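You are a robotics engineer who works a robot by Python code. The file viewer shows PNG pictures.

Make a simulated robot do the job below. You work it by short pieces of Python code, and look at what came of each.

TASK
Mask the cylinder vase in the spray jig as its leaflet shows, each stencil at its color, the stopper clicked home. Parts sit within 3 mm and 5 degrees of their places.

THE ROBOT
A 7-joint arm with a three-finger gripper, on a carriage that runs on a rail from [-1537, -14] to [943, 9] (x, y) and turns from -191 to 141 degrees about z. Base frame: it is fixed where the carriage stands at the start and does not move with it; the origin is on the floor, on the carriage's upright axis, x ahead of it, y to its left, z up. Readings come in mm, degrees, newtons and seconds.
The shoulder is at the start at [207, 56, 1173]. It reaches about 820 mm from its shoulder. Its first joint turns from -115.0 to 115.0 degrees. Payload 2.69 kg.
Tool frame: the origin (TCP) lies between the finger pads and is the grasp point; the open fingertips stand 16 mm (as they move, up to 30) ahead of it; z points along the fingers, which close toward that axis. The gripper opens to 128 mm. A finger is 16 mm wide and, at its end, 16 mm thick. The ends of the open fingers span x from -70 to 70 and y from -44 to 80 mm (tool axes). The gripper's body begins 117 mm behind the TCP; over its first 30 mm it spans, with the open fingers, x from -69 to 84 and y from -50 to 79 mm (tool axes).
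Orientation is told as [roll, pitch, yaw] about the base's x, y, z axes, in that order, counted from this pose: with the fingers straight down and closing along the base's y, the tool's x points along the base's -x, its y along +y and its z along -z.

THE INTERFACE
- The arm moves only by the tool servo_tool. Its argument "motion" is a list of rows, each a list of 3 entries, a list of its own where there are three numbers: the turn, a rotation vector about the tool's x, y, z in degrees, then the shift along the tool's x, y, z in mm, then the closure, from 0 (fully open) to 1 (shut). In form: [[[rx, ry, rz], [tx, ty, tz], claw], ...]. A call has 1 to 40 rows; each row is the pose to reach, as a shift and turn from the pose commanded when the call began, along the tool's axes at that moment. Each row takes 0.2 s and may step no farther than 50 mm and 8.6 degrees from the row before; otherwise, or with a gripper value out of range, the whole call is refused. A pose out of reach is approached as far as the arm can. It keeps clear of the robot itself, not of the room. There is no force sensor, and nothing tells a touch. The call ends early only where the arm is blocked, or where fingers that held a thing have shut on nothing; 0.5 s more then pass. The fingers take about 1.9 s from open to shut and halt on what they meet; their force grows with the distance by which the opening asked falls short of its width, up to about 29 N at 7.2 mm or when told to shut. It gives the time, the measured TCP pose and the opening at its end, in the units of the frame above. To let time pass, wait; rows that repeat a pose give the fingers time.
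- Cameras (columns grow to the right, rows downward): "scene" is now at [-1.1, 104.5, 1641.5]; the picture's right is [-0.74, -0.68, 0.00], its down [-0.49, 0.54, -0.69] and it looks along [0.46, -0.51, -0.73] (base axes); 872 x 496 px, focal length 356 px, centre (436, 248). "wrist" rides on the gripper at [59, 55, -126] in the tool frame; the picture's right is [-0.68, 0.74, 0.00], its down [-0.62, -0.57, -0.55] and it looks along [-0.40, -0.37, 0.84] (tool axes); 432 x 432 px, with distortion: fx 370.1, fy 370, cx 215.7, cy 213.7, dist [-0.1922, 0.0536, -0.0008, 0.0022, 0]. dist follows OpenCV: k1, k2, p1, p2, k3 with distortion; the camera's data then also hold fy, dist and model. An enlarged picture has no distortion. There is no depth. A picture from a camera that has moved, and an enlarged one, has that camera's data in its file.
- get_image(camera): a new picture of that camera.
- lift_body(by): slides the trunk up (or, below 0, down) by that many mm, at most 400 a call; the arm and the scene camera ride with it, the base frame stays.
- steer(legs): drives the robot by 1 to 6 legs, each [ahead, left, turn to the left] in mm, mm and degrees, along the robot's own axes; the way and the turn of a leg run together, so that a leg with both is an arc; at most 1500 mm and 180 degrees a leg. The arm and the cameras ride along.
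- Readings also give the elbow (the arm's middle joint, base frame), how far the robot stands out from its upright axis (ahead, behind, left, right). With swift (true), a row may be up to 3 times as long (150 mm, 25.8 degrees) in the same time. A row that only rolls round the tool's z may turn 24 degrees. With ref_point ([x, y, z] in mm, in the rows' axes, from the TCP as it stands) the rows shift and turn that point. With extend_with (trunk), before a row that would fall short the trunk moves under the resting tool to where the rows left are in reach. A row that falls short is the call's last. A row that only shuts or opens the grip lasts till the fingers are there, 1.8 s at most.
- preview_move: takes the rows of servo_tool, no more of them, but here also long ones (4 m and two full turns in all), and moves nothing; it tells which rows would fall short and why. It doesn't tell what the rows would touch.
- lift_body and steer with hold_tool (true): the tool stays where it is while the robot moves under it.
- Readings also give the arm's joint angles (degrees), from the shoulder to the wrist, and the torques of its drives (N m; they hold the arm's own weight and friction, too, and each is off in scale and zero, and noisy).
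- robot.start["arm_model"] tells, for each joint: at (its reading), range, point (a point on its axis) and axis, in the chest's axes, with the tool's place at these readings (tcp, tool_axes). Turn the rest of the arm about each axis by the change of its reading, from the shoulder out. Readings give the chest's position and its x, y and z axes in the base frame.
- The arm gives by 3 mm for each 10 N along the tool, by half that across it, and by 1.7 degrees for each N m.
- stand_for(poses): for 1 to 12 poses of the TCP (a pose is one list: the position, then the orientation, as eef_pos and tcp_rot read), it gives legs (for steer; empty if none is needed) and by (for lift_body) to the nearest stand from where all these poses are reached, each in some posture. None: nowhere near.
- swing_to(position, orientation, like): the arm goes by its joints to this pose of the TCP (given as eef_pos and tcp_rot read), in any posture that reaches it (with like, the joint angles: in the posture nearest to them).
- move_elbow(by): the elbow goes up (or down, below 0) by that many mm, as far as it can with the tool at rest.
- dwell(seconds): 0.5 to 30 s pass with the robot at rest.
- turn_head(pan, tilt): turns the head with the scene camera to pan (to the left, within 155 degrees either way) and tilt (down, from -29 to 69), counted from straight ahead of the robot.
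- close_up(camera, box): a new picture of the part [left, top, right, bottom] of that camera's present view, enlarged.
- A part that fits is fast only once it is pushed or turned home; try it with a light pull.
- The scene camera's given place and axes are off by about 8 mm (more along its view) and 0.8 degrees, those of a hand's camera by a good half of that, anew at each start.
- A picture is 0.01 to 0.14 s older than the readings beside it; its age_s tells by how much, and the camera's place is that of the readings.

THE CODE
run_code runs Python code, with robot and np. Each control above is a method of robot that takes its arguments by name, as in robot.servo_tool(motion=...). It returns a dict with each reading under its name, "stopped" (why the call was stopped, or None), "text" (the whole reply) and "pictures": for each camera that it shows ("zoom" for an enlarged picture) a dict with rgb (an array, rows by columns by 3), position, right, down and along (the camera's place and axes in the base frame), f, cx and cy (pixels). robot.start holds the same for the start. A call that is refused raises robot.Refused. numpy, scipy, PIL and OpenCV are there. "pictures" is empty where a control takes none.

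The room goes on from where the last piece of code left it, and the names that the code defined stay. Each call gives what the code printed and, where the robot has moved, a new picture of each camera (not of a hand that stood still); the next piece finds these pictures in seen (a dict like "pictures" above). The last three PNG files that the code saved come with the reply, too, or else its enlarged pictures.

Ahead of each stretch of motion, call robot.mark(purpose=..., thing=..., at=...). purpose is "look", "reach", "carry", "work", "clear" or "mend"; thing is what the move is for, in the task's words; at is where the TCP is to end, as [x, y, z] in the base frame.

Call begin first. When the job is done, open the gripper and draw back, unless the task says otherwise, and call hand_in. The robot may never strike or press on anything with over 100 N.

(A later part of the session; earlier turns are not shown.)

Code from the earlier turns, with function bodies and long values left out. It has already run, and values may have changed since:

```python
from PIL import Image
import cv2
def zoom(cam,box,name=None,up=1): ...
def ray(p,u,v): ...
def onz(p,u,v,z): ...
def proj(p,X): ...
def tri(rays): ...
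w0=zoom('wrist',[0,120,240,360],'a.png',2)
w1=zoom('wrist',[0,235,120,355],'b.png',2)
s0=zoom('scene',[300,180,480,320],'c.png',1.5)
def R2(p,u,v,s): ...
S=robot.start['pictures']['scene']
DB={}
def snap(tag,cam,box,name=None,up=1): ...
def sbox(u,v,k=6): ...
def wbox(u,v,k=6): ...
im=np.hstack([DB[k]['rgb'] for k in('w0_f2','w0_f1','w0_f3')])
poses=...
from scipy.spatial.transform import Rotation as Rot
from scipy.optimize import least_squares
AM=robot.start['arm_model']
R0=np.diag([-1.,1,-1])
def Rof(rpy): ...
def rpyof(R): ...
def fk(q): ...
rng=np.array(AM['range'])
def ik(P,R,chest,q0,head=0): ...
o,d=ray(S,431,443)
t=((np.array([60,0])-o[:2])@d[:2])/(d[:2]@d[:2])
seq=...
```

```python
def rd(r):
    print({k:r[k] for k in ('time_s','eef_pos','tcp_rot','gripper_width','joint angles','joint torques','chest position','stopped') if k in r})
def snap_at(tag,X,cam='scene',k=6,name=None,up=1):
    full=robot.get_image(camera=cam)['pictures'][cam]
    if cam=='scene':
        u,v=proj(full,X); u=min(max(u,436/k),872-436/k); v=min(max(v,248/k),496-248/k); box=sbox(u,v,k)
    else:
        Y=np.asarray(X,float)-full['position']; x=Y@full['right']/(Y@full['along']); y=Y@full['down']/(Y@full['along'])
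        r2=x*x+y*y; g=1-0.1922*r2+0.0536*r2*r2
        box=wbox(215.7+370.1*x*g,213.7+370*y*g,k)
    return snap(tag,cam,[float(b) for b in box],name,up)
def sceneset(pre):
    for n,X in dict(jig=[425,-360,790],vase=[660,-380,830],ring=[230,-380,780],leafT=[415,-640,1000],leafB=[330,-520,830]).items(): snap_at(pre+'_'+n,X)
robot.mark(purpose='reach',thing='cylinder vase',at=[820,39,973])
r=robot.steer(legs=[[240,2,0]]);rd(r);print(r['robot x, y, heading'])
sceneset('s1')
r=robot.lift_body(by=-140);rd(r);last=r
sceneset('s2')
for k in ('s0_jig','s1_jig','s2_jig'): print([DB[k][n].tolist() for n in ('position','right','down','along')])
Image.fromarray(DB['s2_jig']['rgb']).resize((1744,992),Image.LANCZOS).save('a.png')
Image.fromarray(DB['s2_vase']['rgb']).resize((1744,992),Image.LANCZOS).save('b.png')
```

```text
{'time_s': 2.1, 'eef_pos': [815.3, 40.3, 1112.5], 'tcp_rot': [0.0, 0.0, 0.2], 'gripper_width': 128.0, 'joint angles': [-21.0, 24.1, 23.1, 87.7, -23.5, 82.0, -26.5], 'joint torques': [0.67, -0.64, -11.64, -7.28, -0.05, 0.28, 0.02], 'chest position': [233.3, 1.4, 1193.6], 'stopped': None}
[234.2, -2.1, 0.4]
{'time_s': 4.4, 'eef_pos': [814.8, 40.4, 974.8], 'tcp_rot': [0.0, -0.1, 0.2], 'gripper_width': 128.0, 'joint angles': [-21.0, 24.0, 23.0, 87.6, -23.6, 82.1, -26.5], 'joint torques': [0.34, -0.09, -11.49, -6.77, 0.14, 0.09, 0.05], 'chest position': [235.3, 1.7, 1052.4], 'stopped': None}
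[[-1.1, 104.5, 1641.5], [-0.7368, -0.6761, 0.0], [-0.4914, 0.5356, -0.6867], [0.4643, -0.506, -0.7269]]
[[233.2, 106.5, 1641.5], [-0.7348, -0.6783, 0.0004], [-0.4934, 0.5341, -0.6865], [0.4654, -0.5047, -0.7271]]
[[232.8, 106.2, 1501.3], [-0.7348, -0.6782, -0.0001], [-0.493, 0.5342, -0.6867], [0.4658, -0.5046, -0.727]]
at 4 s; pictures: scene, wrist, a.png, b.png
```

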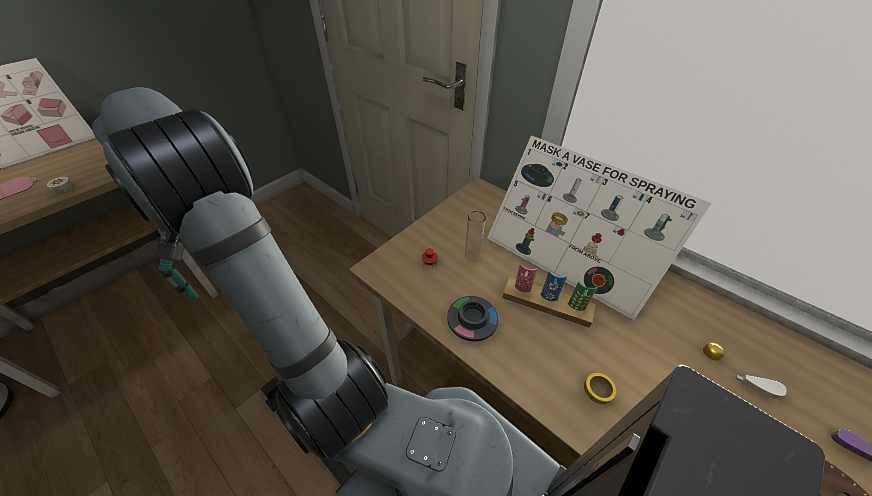

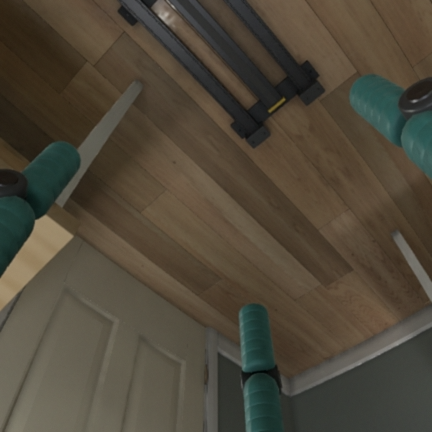

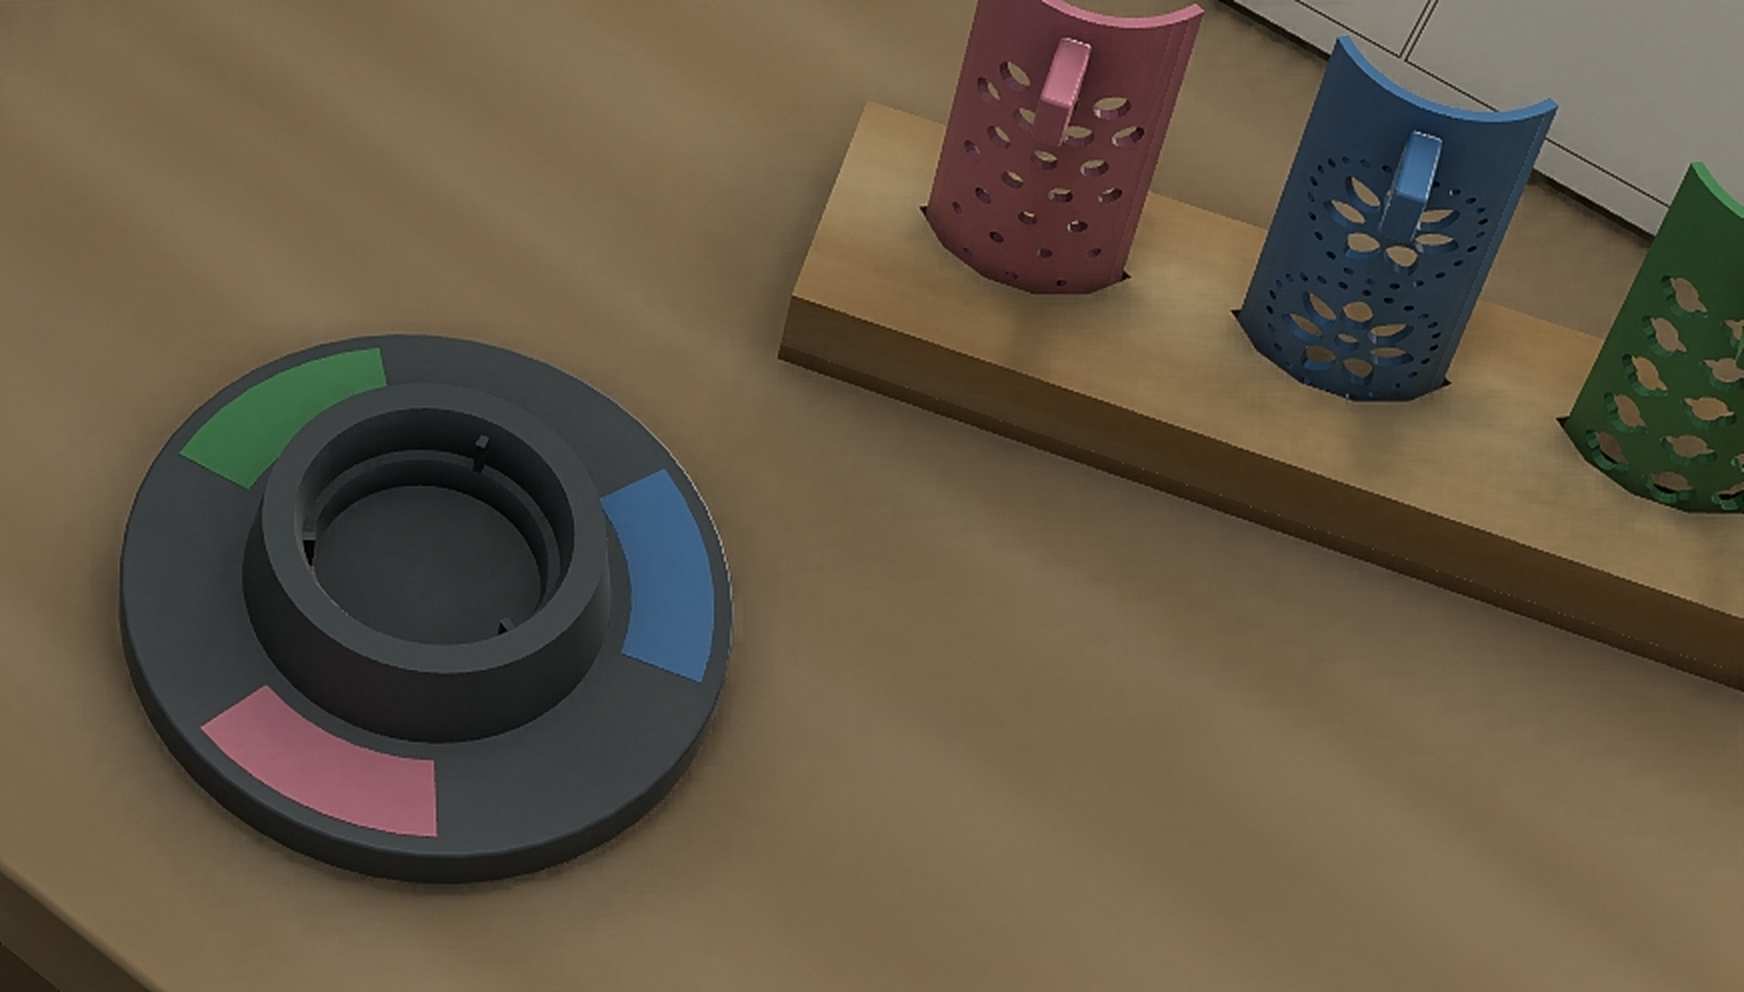

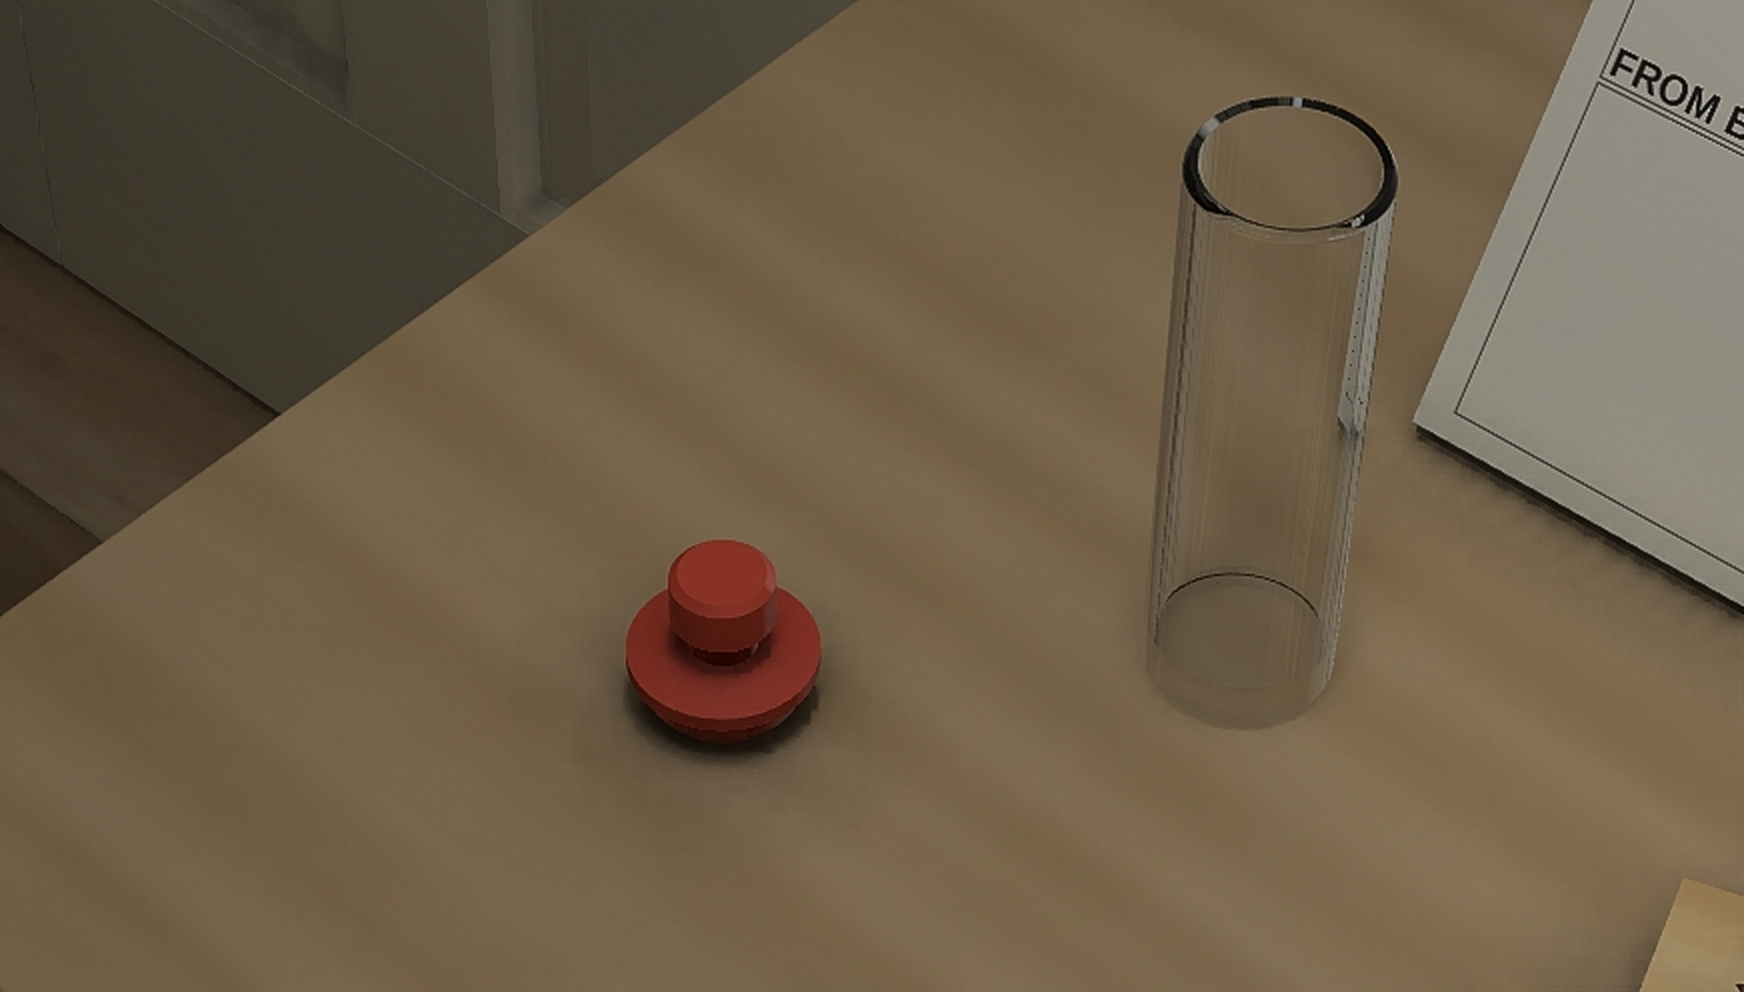

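```python
snap_at('s2_rack',[370,-430,810]); snap_at('s2_jig2',[483,-287,780],k=6); snap_at('s2_ring2',[188,-338,775])
from scipy.spatial.transform import Slerp
from scipy.interpolate import PchipInterpolator
cmd={'P':np.array([815.0,40.3,974.0]),'R':Rof([0,0,0.18]),'c':0.0}
LOG=[]
def cl(w): return float(np.clip(1-w/128,0,1))
def mkrows(poses):
    return [[Rot.from_matrix(cmd['R'].T@R).as_rotvec(degrees=True).tolist(),(cmd['R'].T@(P-cmd['P'])).tolist(),float(c)] for P,R,c in poses]
def plan(wps,R=None,c=None,v=40,w=8,blend=25,rwin=(0,1),cwin=(0,1),nmin=2):
    """polyline with rounded corners, eased in time; the turn and the closure run over a window of the path"""
    pts=[cmd['P']]+[np.array(p,float) for p in wps]
    path=[pts[0]]
    for i in range(1,len(pts)-1):
        a,b,d=pts[i-1],pts[i],pts[i+1]
        bl=blend[i-1] if hasattr(blend,'__len__') else blend
        l1=np.linalg.norm(b-a);l2=np.linalg.norm(d-b)
        p0=b+(a-b)/l1*min(bl,l1/2);p2=b+(d-b)/l2*min(bl,l2/2)
        for t in np.linspace(0,1,12): path.append((1-t)**2*p0+2*t*(1-t)*b+t*t*p2)
    path.append(pts[-1]);path=np.array(path)
    s=np.r_[0,np.cumsum(np.linalg.norm(np.diff(path,axis=0),axis=1))];L=s[-1]
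    R=cmd['R'] if R is None else R; c=cmd['c'] if c is None else c
    rv=Rot.from_matrix(R@cmd['R'].T).as_rotvec()
    for n in range(nmin,41):
        k=np.arange(n)+.5; vel=np.minimum(1,np.minimum(k,n-k)/min(3,n/2)); u=np.cumsum(vel)/vel.sum()
        ur=np.clip((u-rwin[0])/(rwin[1]-rwin[0]),0,1)
        if np.diff(np.r_[0,u]).max()*L<=v and np.diff(np.r_[0,ur]).max()*np.degrees(np.linalg.norm(rv))<=w: break
    uc=np.clip((u-cwin[0])/(cwin[1]-cwin[0]),0,1)
    return [(np.array([np.interp(a*L,s,path[:,j]) for j in range(3)]),Rot.from_rotvec(rv*b).as_matrix()@cmd['R'],cmd['c']+(c-cmd['c'])*e) for a,b,e in zip(u,ur,uc)]
def run(poses,quiet=False):
    global last
    r=robot.servo_tool(motion=mkrows(poses));last=r
    cmd['P'],cmd['R'],cmd['c']=poses[-1]
    wp=r['pictures'].get('wrist') or robot.get_image(camera='wrist')['pictures']['wrist']
    LOG.append(dict(P=cmd['P'].copy(),R=cmd['R'].copy(),c=cmd['c'],r={k:v for k,v in r.items() if k!='pictures'},w={k:v for k,v in wp.items() if k!='rgb'}))
    if not quiet:
        print('#%d cmd'%(len(LOG)-1),cmd['P'],rpyof(cmd['R']),'err',np.array(r['eef_pos'])-cmd['P'],Rot.from_matrix(Rof(r['tcp_rot'])@cmd['R'].T).as_rotvec(degrees=True),'cam in tool',cmd['R'].T@(wp['position']-cmd['P']))
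        print('   w',r['gripper_width'],'q',r['joint angles'],'tq',r['joint torques'],'chest',r['chest position'],'t',r['time_s'])
    if r['stopped']: print('STOPPED',r['stopped'],r['text'])
    return r
def go(wps,**k): return run(plan(wps,**k))
def prev(poses): print(robot.preview_move(motion=mkrows(poses))['text'])
def grip(c): return run([(cmd['P'],cmd['R'],c)])
pl=plan([[630,-190,1000]],R=Rof([0,0,-75]))
prev(pl+[(np.array([610,-447,985.]),Rof([0,0,-100]),0),(np.array([610,-447,900.]),Rof([0,0,-100]),0)])
robot.mark(purpose='reach',thing='cylinder vase',at=[610,-447,985])
r=run(pl);print(r['text'])
```

```text
every row is in reach
#0 cmd [ 630. -190. 1000.] [  0.   0. -75.] err [ 0.3 -0.5  1.3] [ 0.08 -0.29  0.1 ] cam in tool [  59.45   53.61 -127.3 ]
   w 128.0 q [-5.1, 54.6, 1.9, 110.8, -22.3, 79.4, 3.0] tq [0.91, -0.06, -7.75, -7.14, 0.14, 0.28, 0.08] chest [235.3, 1.7, 1052.4] t 7.2
time_s: 7.2
eef_pos: [630.3, -190.5, 1001.3]
tcp_rot: [0.3, 0.0, -74.9]
gripper_width: 128.0
joint angles: [-5.1, 54.6, 1.9, 110.8, -22.3, 79.4, 3.0]
joint torques: [0.91, -0.06, -7.75, -7.14, 0.14, 0.28, 0.08]
elbow: [483.3, -18.8, 1337.9]
joints allow a turn about the tool's z of: [170.0, -190.0]
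trunk travel left (down, up): [-670.0, 320.0]
robot x, y, heading: [234.7, -2.1, 0.4]
stands out: [920.0, 1982.0, 236.0, 281.0]
chest position: [235.3, 1.7, 1052.4]
chest axes: [[1.0, 0.003, 0.0001], [-0.003, 1.0, 0.0002], [-0.0001, -0.0002, 1.0]]
head pan, tilt: [-47.5, 46.6]
at 7 s; pictures: scene, wrist, 048_zoom.png, 050_zoom.png, 052_zoom.png
```

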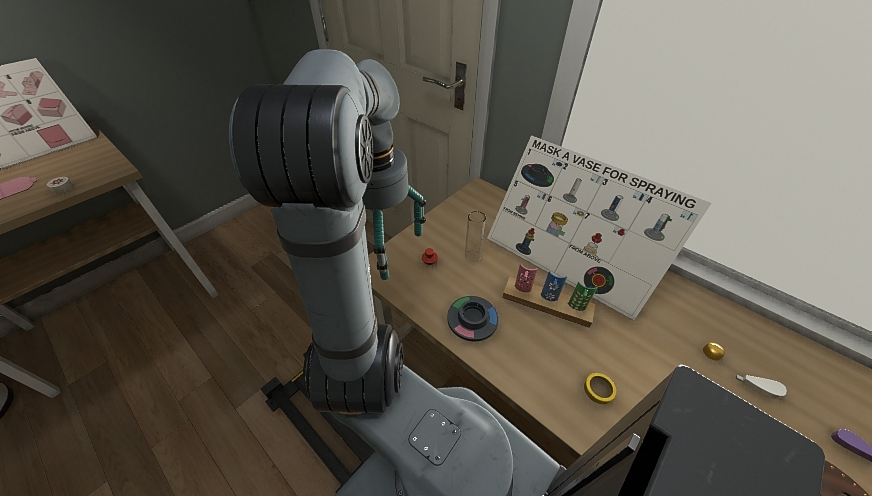

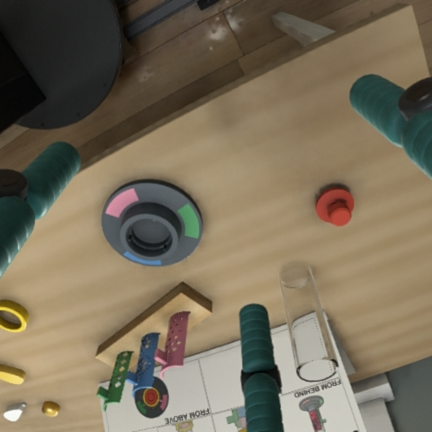

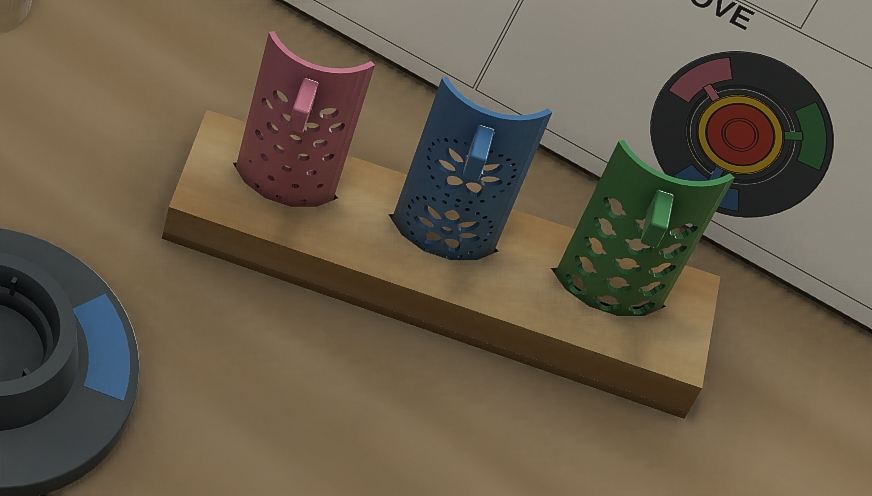

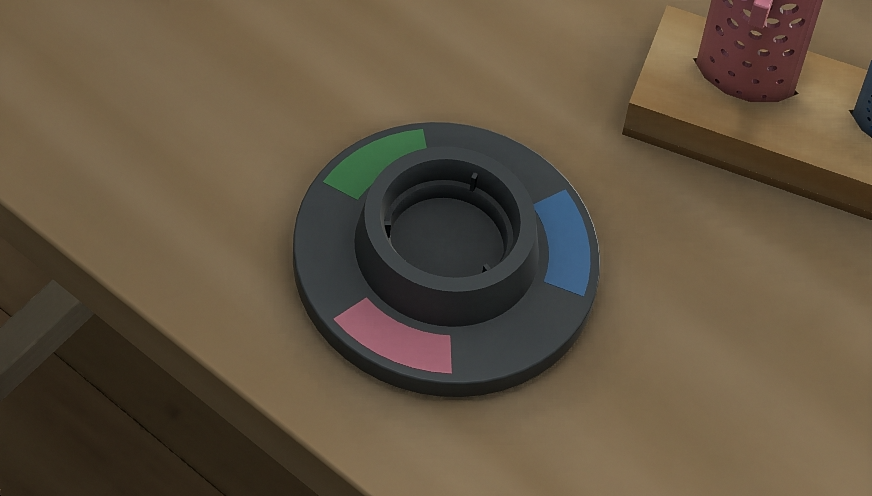

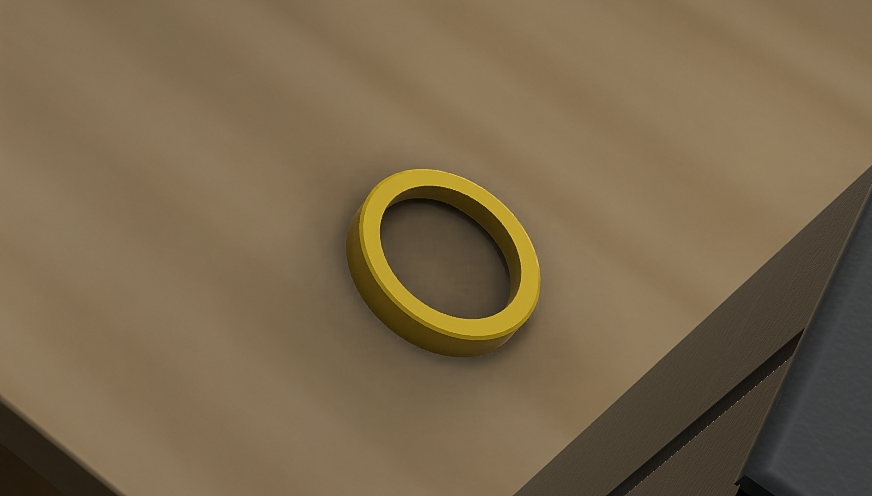

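```python
snap('w1_jig','wrist',wbox(152,222,3.6),'a.png',2.5)
snap('w1_rack','wrist',wbox(155,345,2.8),'b.png',2.5)
snap('w1_vase','wrist',wbox(310,322,3),'c.png',2.5)
snap('w1_stop','wrist',wbox(335,205,6))
snap('w1_corner','wrist',wbox(400,30,6))
snap('w1_ring','wrist',wbox(10,316,6))
snap('w1_st1','wrist',wbox(168,345,5))
snap('w1_st2','wrist',wbox(130,372,5))
snap('s3_hand','scene',sbox(400,235,4))
snap_at('s3_jig',[425,-360,790])
for k in ('w1_jig','w1_st2','s3_hand'):print([DB[k][n].tolist() for n in ('position','right','down','along')])
print(LOG[0]['w']['position'])
```

```text
[[666.4, -118.7, 1127.3], [0.8878, -0.4602, 0.0044], [-0.3874, -0.7423, 0.5467], [-0.2483, -0.4871, -0.8373]]
[[666.4, -118.7, 1127.3], [0.8878, -0.4602, 0.0044], [-0.3874, -0.7423, 0.5467], [-0.2483, -0.4871, -0.8373]]
[[232.8, 106.1, 1501.3], [-0.7348, -0.6783, -0.0002], [-0.493, 0.5343, -0.6867], [0.4658, -0.5045, -0.727]]
[ 666.4 -118.7 1127.3]
at 7 s; pictures: a.png, b.png, c.png
```

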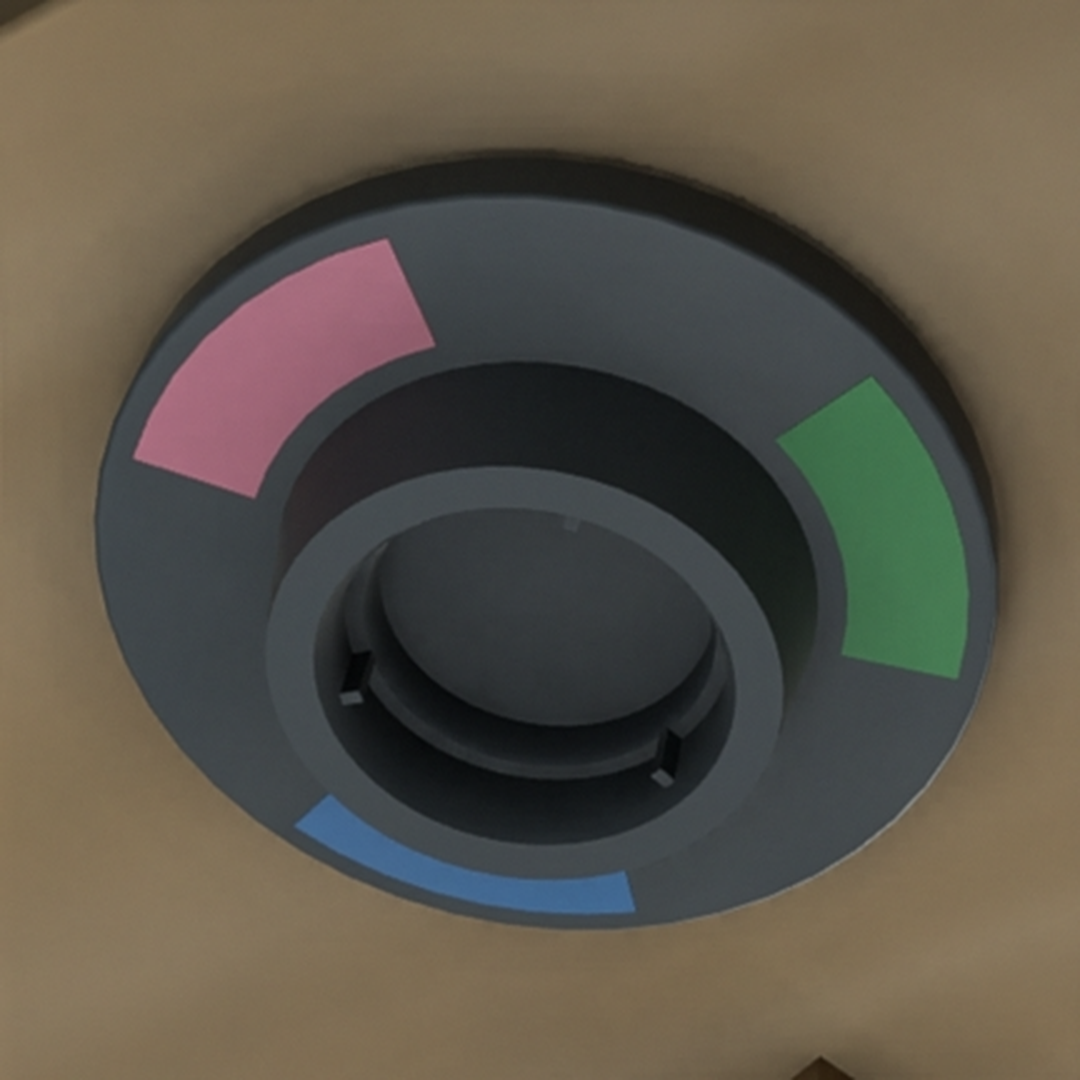

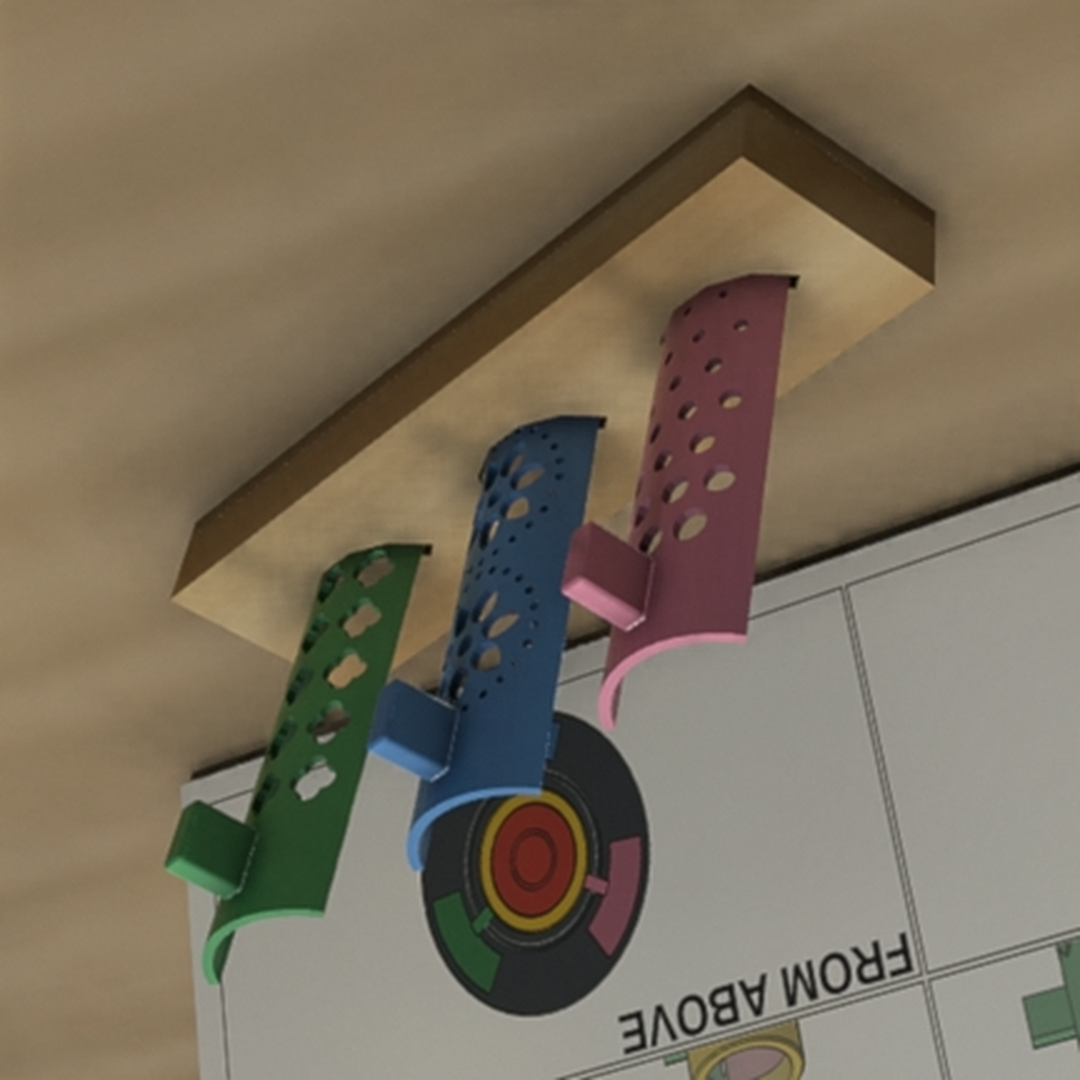

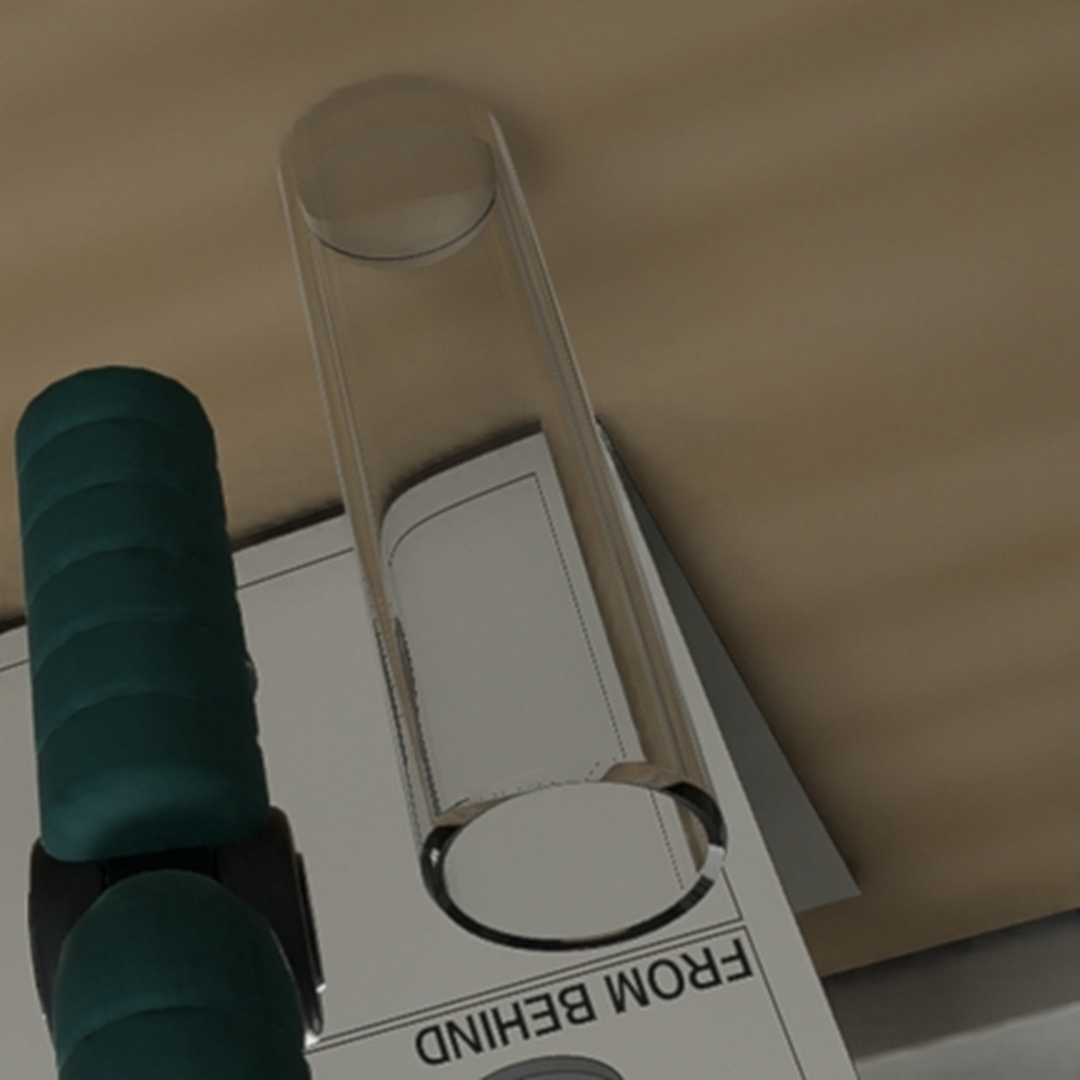

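```python
def show(tag,name,up=2):
    im=Image.fromarray(DB[tag]['rgb']);im.resize((int(im.width*up),int(im.height*up)),Image.LANCZOS).save(name)
show('s0_jig','a.png');show('s1_jig','b.png');show('s2_rack','c.png')
```

```text
at 7 s; pictures: a.png, b.png, c.png
```

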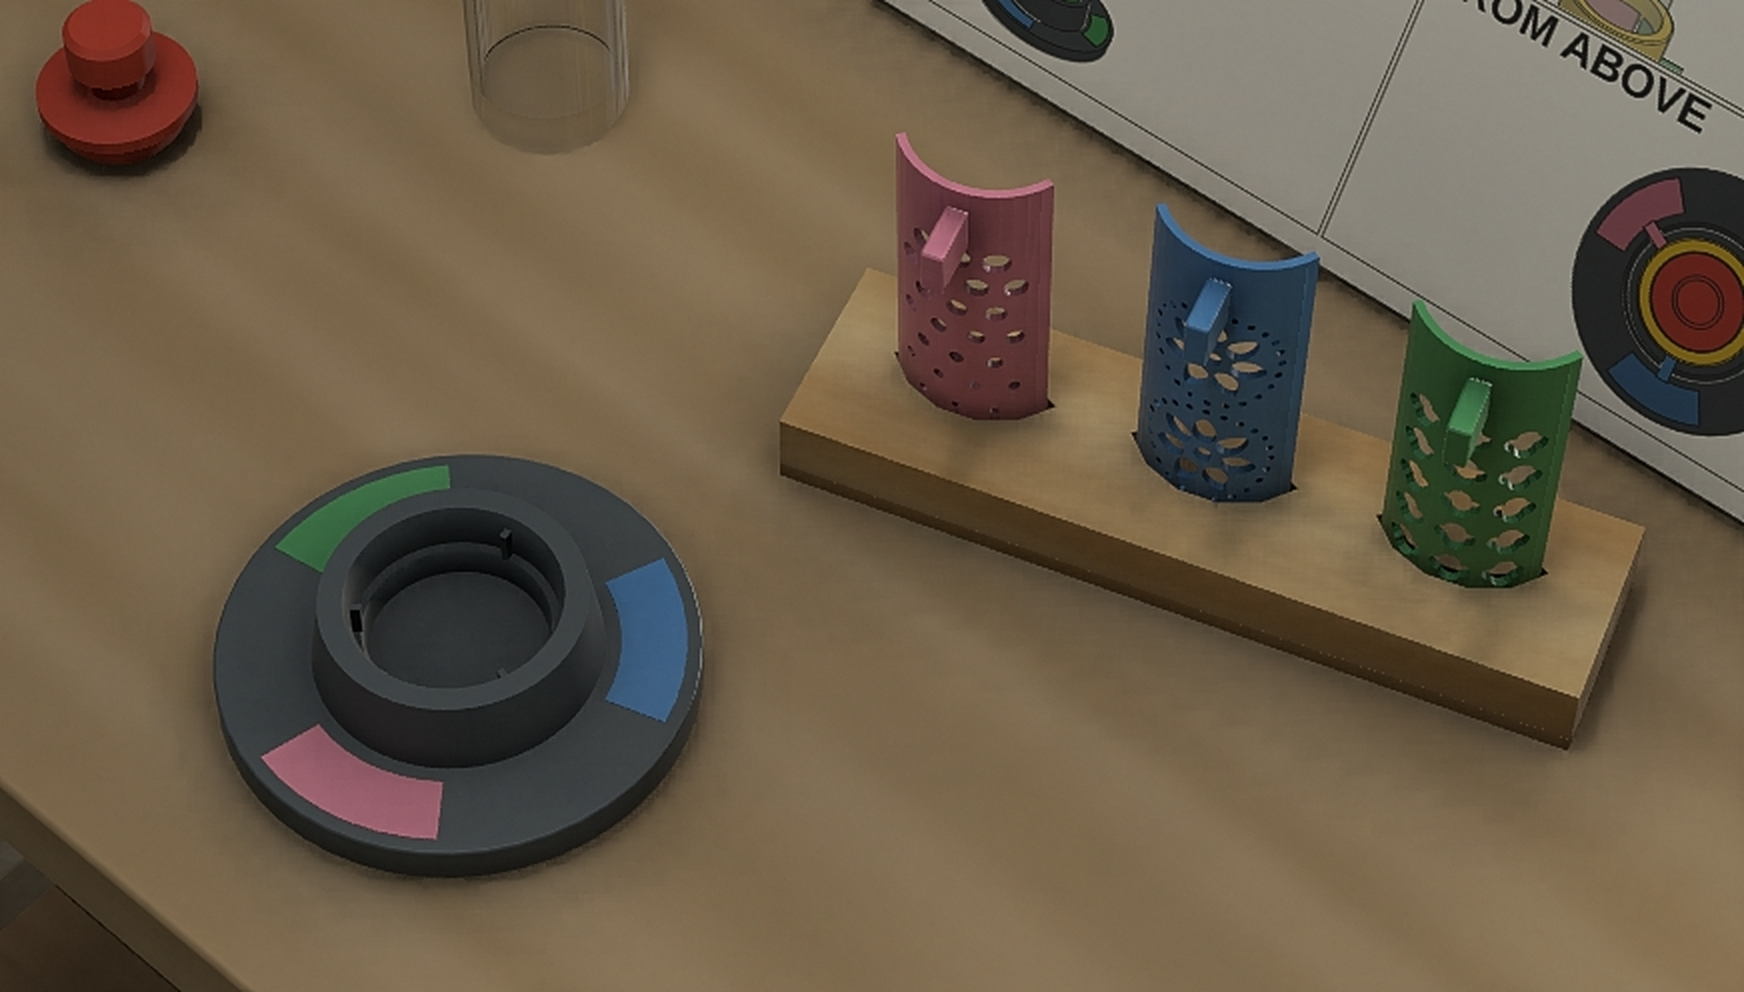

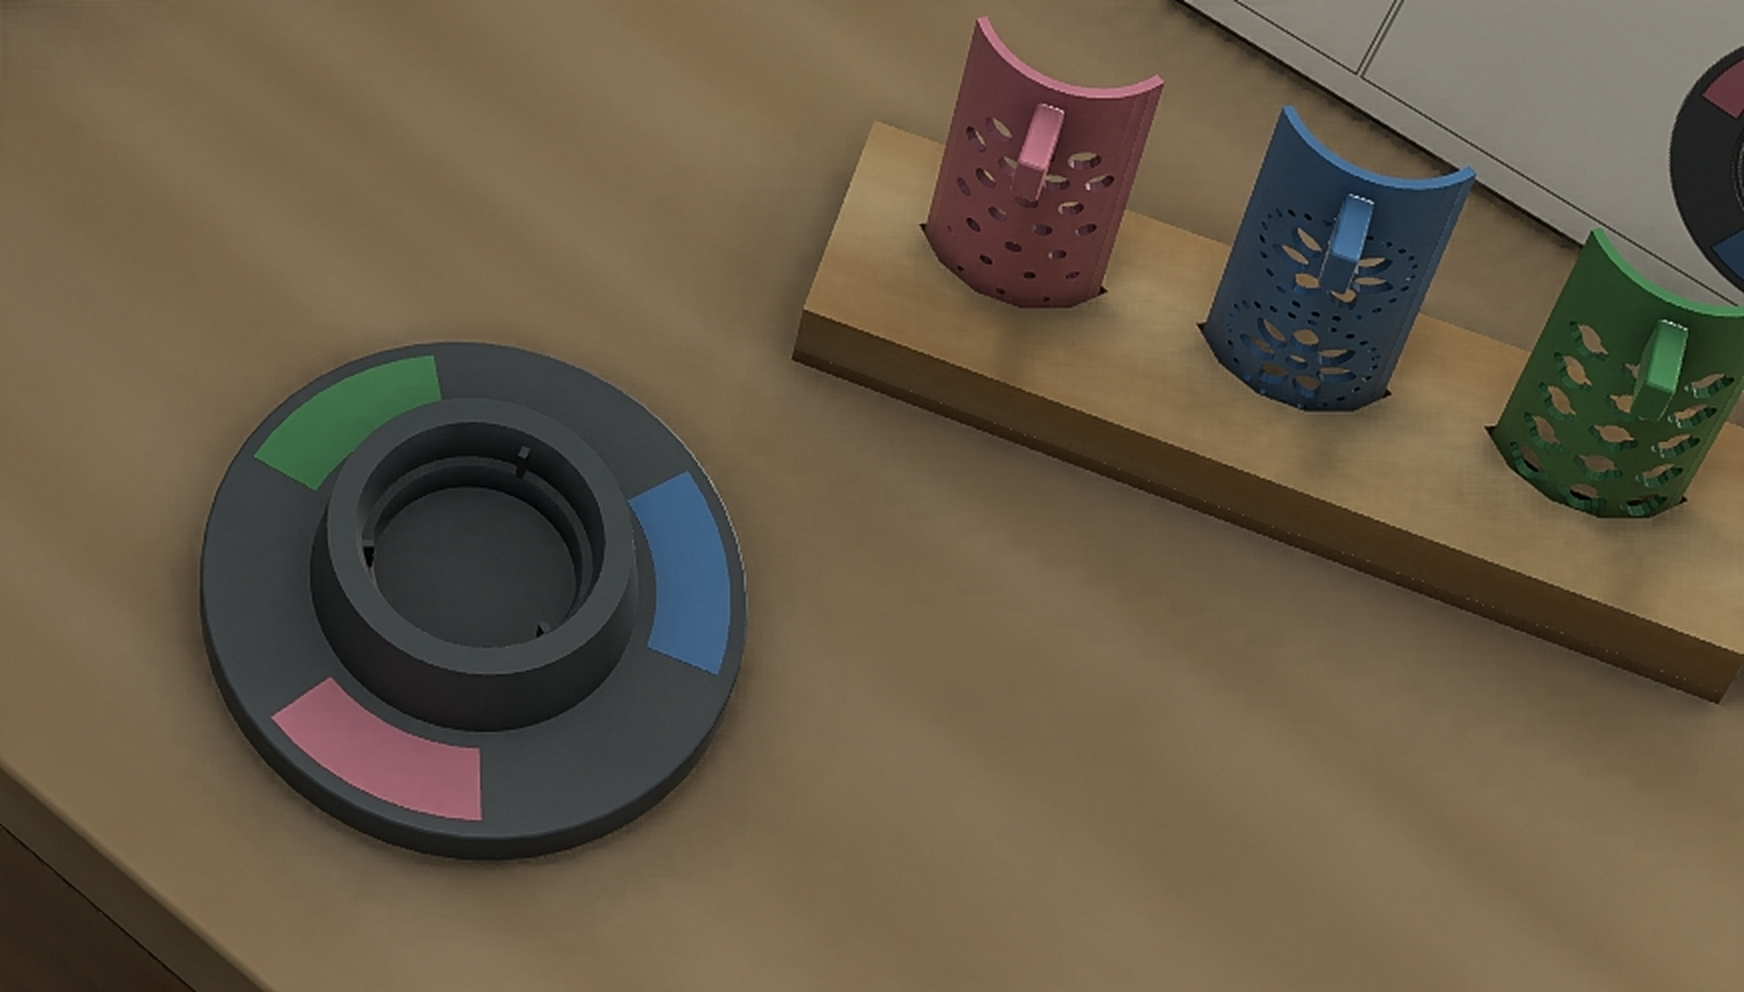

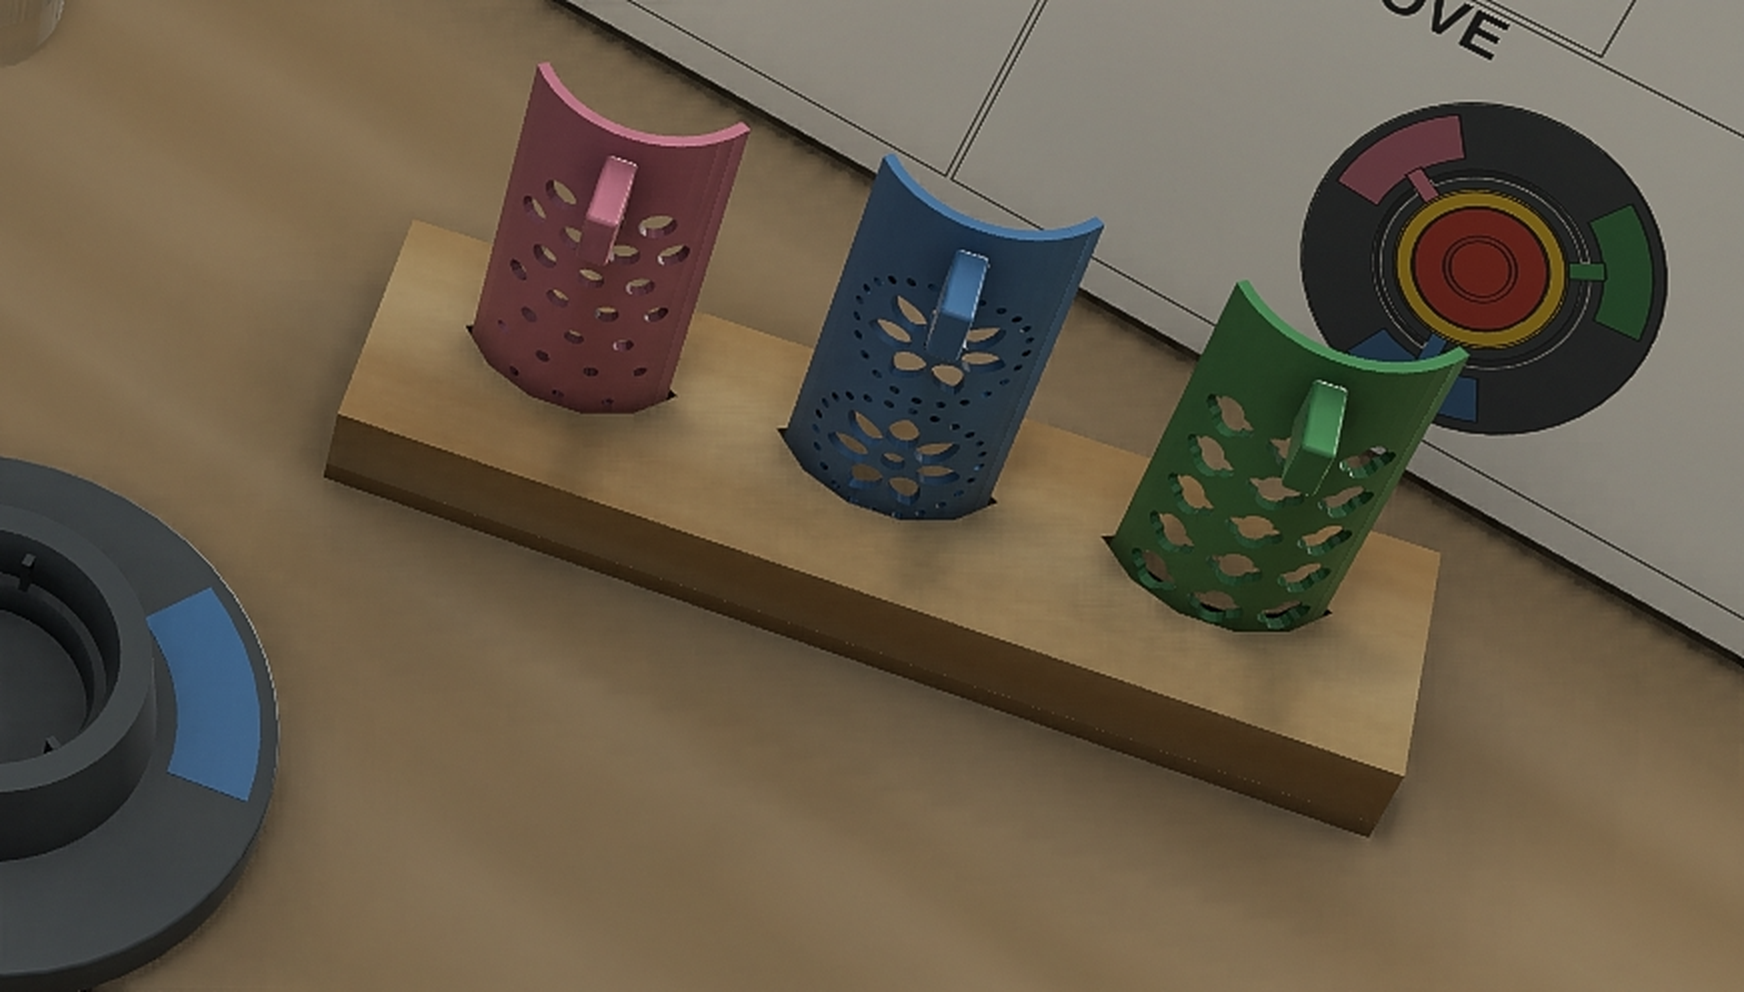

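```python
DB['s0_wide']=s0
OBS=[]
def ob(tag,s,**pts):
    for n,(u,v) in pts.items(): OBS.append((tag,n,(u+.3)/s,(v+.3)/s))
ob('s0_jig',2,Jgom=(448,465),Jgop=(275,547),Jpom=(261,757),Jpim=(319,724),Jpop=(437,839),Jpip=(442,783),Jbom=(667,722),Jbim=(606,700),Jbop=(665,559),Jbip=(606,583),
   Ra=(781,421),Rb=(867,268),Rc=(1645,528),Rd=(1578,697),Ta=(781,474),Td=(1568,749),L1=(1320,234),Sp1=(894,352),Sb1=(1131,433),Sg1=(1376,516),Sp2=(1055,406),Sb2=(1297,488),Sg2=(1547,573))
ob('s1_jig',2,Jgom=(433,355),Jgop=(254,458),Jgip=(315,490),Jpom=(271,717),Jpim=(331,677),Jpop=(481,820),Jpip=(479,748),Jbom=(718,675),Jbim=(647,647),Jbop=(688,471),
   Ra=(804,308),Rb=(875,121),Rd=(1741,654),Ta=(792,359),Td=(1718,703),L1=(1359,74),Sp1=(919,225),Sb1=(1197,324),Sg1=(1485,427),Sp2=(1108,292),Sb2=(1392,394),Sg2=(1687,500))
ob('s2_jig',2,Jgom=(379,348),Jgop=(179,455),Jgip=(248,488),Jpom=(201,727),Jpim=(268,685),Jpop=(436,836),Jpip=(433,760),Jbom=(701,682),Jbim=(622,652),Jbop=(665,469))
ob('s2_rack',2,Ra=(338,413),Rb=(413,220),Rc=(1440,553),Rd=(1404,776),Ta=(324,476),Td=(1368,836),L1=(949,177),Sp1=(465,326),Sb1=(777,429),Sg1=(1101,537),Sp2=(677,396),Sb2=(997,502),Sg2=(1332,613))
ob('w1_jig',2.5,Jpom=(388,238),Jpim=(435,345),Jpop=(133,458),Jpip=(255,498),Jgom=(958,679),Jgim=(842,654),Jgop=(872,376),Jgip=(776,440),Jbom=(294,825),Jbop=(635,910))
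ob('w1_rack',2.5,Ra=(743,156),Rb=(934,284),Rd=(172,598),Ta=(750,84),Tb=(935,211),Td=(196,524),L1=(844,586),Sp1=(799,276),Sb1=(607,417),Sg1=(432,545))
ob('w1_vase',2.5,L2=(744,921))
ob('s2_vase',2,L2=(1599,80),Stop=(722,573))
ob('s0_wide',1.5,C=(232,431),L2=(912,171))
ob('w0_a',2,C=(773,512),Jpop=(41,86),Jpip=(49,121))
ob('w0_b',2,Stop=(628,349))
def view(tag): 
    v=tag.split('_')[0]
    return v
def camR(p): 
    M=np.stack([p['right'],p['down'],p['along']],1);U,_,Vt=np.linalg.svd(M);return U@Vt
def adj(p,m,dv=np.zeros(6)):
    Rc=camR(p);q=dict(p)
    Rn=Rot.from_rotvec(np.radians(dv[3:])).as_matrix()@Rc
    q['position']=p['position']+Rn@m[:3]+dv[:3]
    Rn=Rn@Rot.from_rotvec(np.radians(m[3:])).as_matrix()
    q['right'],q['down'],q['along']=Rn.T
    return q
def pol(r,a,z=0): return np.stack(np.broadcast_arrays(r*np.cos(np.radians(a)),r*np.sin(np.radians(a)),z),-1)
PAR=dict(ms=np.zeros(6),mw=np.zeros(6),jig=np.array([483,-287,775,104,42,57,25.]),zt=np.array([765.,785]),Ra=np.array([470,-385.]),Rb=np.array([490,-440.]),Rc=np.array([290,-520.]),Rd=np.array([268,-464.]),C=np.array([820,-187.]))
def lm(P,n):
    if n[0]=='J':
        j=P['jig'];a=j[3]+{'p':0,'b':120,'g':240}[n[1]]+(j[6] if n[3]=='p' else -j[6])
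        return j[:3]+pol(j[5] if n[2]=='o' else j[4],a)
    if n[0]=='R': return np.r_[P[n],P['zt'][1]]
    if n[0]=='T': return np.r_[P['R'+n[1]],P['zt'][0]]
    if n=='C': return np.r_[P[n],P['zt'][0]]
    if n[0]=='S' and n!='Stop': return np.r_[P[n][:2],P['zt'][1]]
    return P[n]
EXTRA=[]
def ba(verbose=True):
    for t,n,u,v in OBS:
        PAR.setdefault('v'+view(t),np.zeros(6))
        if n[0] in 'LS' and n not in PAR:
            X=onz(DB[t],u,v,790);PAR[n]=X[:2] if (n[0]=='S' and n!='Stop') else X
    keys=list(PAR);sz=np.cumsum([0]+[len(PAR[k]) for k in keys])
    def un(x): return {k:x[sz[i]:sz[i+1]] for i,k in enumerate(keys)}
    def f(x):
        P=un(x);cams={};res=[]
        for t,n,u,v in OBS:
            if t not in cams: cams[t]=adj(DB[t],P['m'+t[0]],P['v'+view(t)])
            res.append((proj(cams[t],lm(P,n))-[u,v])/0.4)
        res.append(P['ms']/[6,6,10,.6,.6,.6]);res.append(P['mw']/[3,3,5,.35,.35,.35])
        for k in keys:
            if k[:2]=='vs': res.append(P[k]/[.3,.3,.3,.03,.03,.03])
            if k[:2]=='vw': res.append(P[k]/[.5,.5,.5,.1,.1,.1])
        for e in EXTRA: res.append(e(P))
        return np.concatenate(res)
    s=least_squares(f,np.concatenate([PAR[k] for k in keys]),loss='soft_l1',f_scale=2)
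    PAR.update(un(s.x));sd=un(np.sqrt(np.diag(np.linalg.pinv(s.jac.T@s.jac))))
    if verbose:
        for k in keys:
            if k[0] in 'mjzvf' or k=='Stop': print(k,PAR[k],'+-',sd[k])
        e=s.fun[:2*len(OBS)].reshape(-1,2)*.4
        print('rms',np.sqrt((e**2).mean()),[(o[0],o[1],x.round(1).tolist()) for o,x in zip(OBS,e) if np.abs(x).max()>1])
ba()
def cam(tag): return adj(DB[tag],PAR['m'+tag[0]],PAR.get('v'+view(tag),PAR['vs2'] if tag[0]=='s' else np.zeros(6)))
```

```text
ms [2.8  1.52 8.82 0.49 0.28 0.35] +- [1.71 2.9  3.29 0.09 0.1  0.13]
mw [-4.65 -0.32 -3.37  0.15 -0.17 -0.21] +- [1.29 2.18 3.42 0.11 0.14 0.15]
jig [ 482.48 -300.86  779.41  104.08   39.99   56.01   25.99] +- [1.13 1.4  3.98 0.16 0.11 0.15 0.03]
zt [767.43 789.12] +- [4.02 4.  ]
vs0 [-0.05  0.02 -0.01  0.01 -0.   -0.01] +- [0.29 0.29 0.28 0.03 0.03 0.02]
vs1 [-0.03  0.    0.05 -0.    0.   -0.  ] +- [0.28 0.27 0.27 0.02 0.02 0.02]
vs2 [ 0.08 -0.03 -0.05 -0.01  0.    0.01] +- [0.28 0.27 0.28 0.02 0.02 0.02]
vw1 [-0.    0.1   0.25 -0.01 -0.    0.  ] +- [0.5  0.5  0.49 0.09 0.09 0.09]
Stop [ 684.71 -368.97  805.71] +- [1.57 1.79 4.15]
vw0 [ 0.01 -0.09 -0.23 -0.01  0.04  0.  ] +- [0.5  0.5  0.49 0.09 0.09 0.09]
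rms 0.3367140454734085 [('s1_jig', 'Rd', [2.3, 0.3]), ('s0_wide', 'L2', [-0.6, -1.2])]
at 7 s; pictures: none, as the robot has not moved
```

```python
W0=robot.start['pictures']['wrist']
print([W0[n].tolist() for n in ('position','right','down','along')])
Rt0=np.array(AM['tool_axes']).T
RcT=Rt0.T@camR(W0);print(RcT.round(4).tolist())
print((Rof(LOG[0]['r']['tcp_rot']).T@camR(DB['w1_jig'])).round(4).tolist())
PcT=np.array([59.3,54.8,-126.2])
def toolcam(tag,m=None):
    q=dict(DB[tag]);q['position']=PcT.copy();q['right'],q['down'],q['along']=RcT.T
    return adj(q,PAR['mw'] if m is None else m)
def circ(c,r,n=90,a0=0,a1=360): return np.asarray(c,float)+pol(r,np.linspace(a0,a1,n))
def overlay(p,curves,up=2,gain=1.0,crop=None,col=(255,255,0)):
    im=cv2.resize(np.clip(255*(p['rgb']/255.)**(1/gain),0,255).astype(np.uint8),None,fx=up,fy=up,interpolation=cv2.INTER_CUBIC)
    for C in curves:
        uv=proj(p,np.atleast_2d(C))*up-.5
        for a in uv:
            if np.abs(a).max()<1e4: cv2.circle(im,(int(a[0]*16),int(a[1]*16)),14,col,-1,cv2.LINE_AA,4)
    if crop is not None: im=im[int(crop[1]*up):int(crop[3]*up),int(crop[0]*up):int(crop[2]*up)]
    return im
def sv(im,n): Image.fromarray(im).save(n)
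cv=[circ(pol(72,a,z),8,30) for a in (90,210,330) for z in (16,0,-16)]
sv(np.hstack([overlay(toolcam(t),cv,1.5,1.5) for t in ('w0_f2','w0_f1','w0_f3')]),'a.png')
show('s3_hand','b.png')
```

```text
[[521.7, 92.3, 1241.0], [0.6775, 0.7355, -0.0002], [0.615, -0.5663, 0.5488], [0.4035, -0.3719, -0.836]]
[[-0.6775, -0.6149, -0.4036], [0.7355, -0.5663, -0.3719], [0.0001, -0.5488, 0.8359]]
[[-0.6756, -0.6157, -0.4056], [0.7373, -0.5646, -0.371], [-0.0005, -0.5497, 0.8354]]
at 7 s; pictures: a.png, b.png
```

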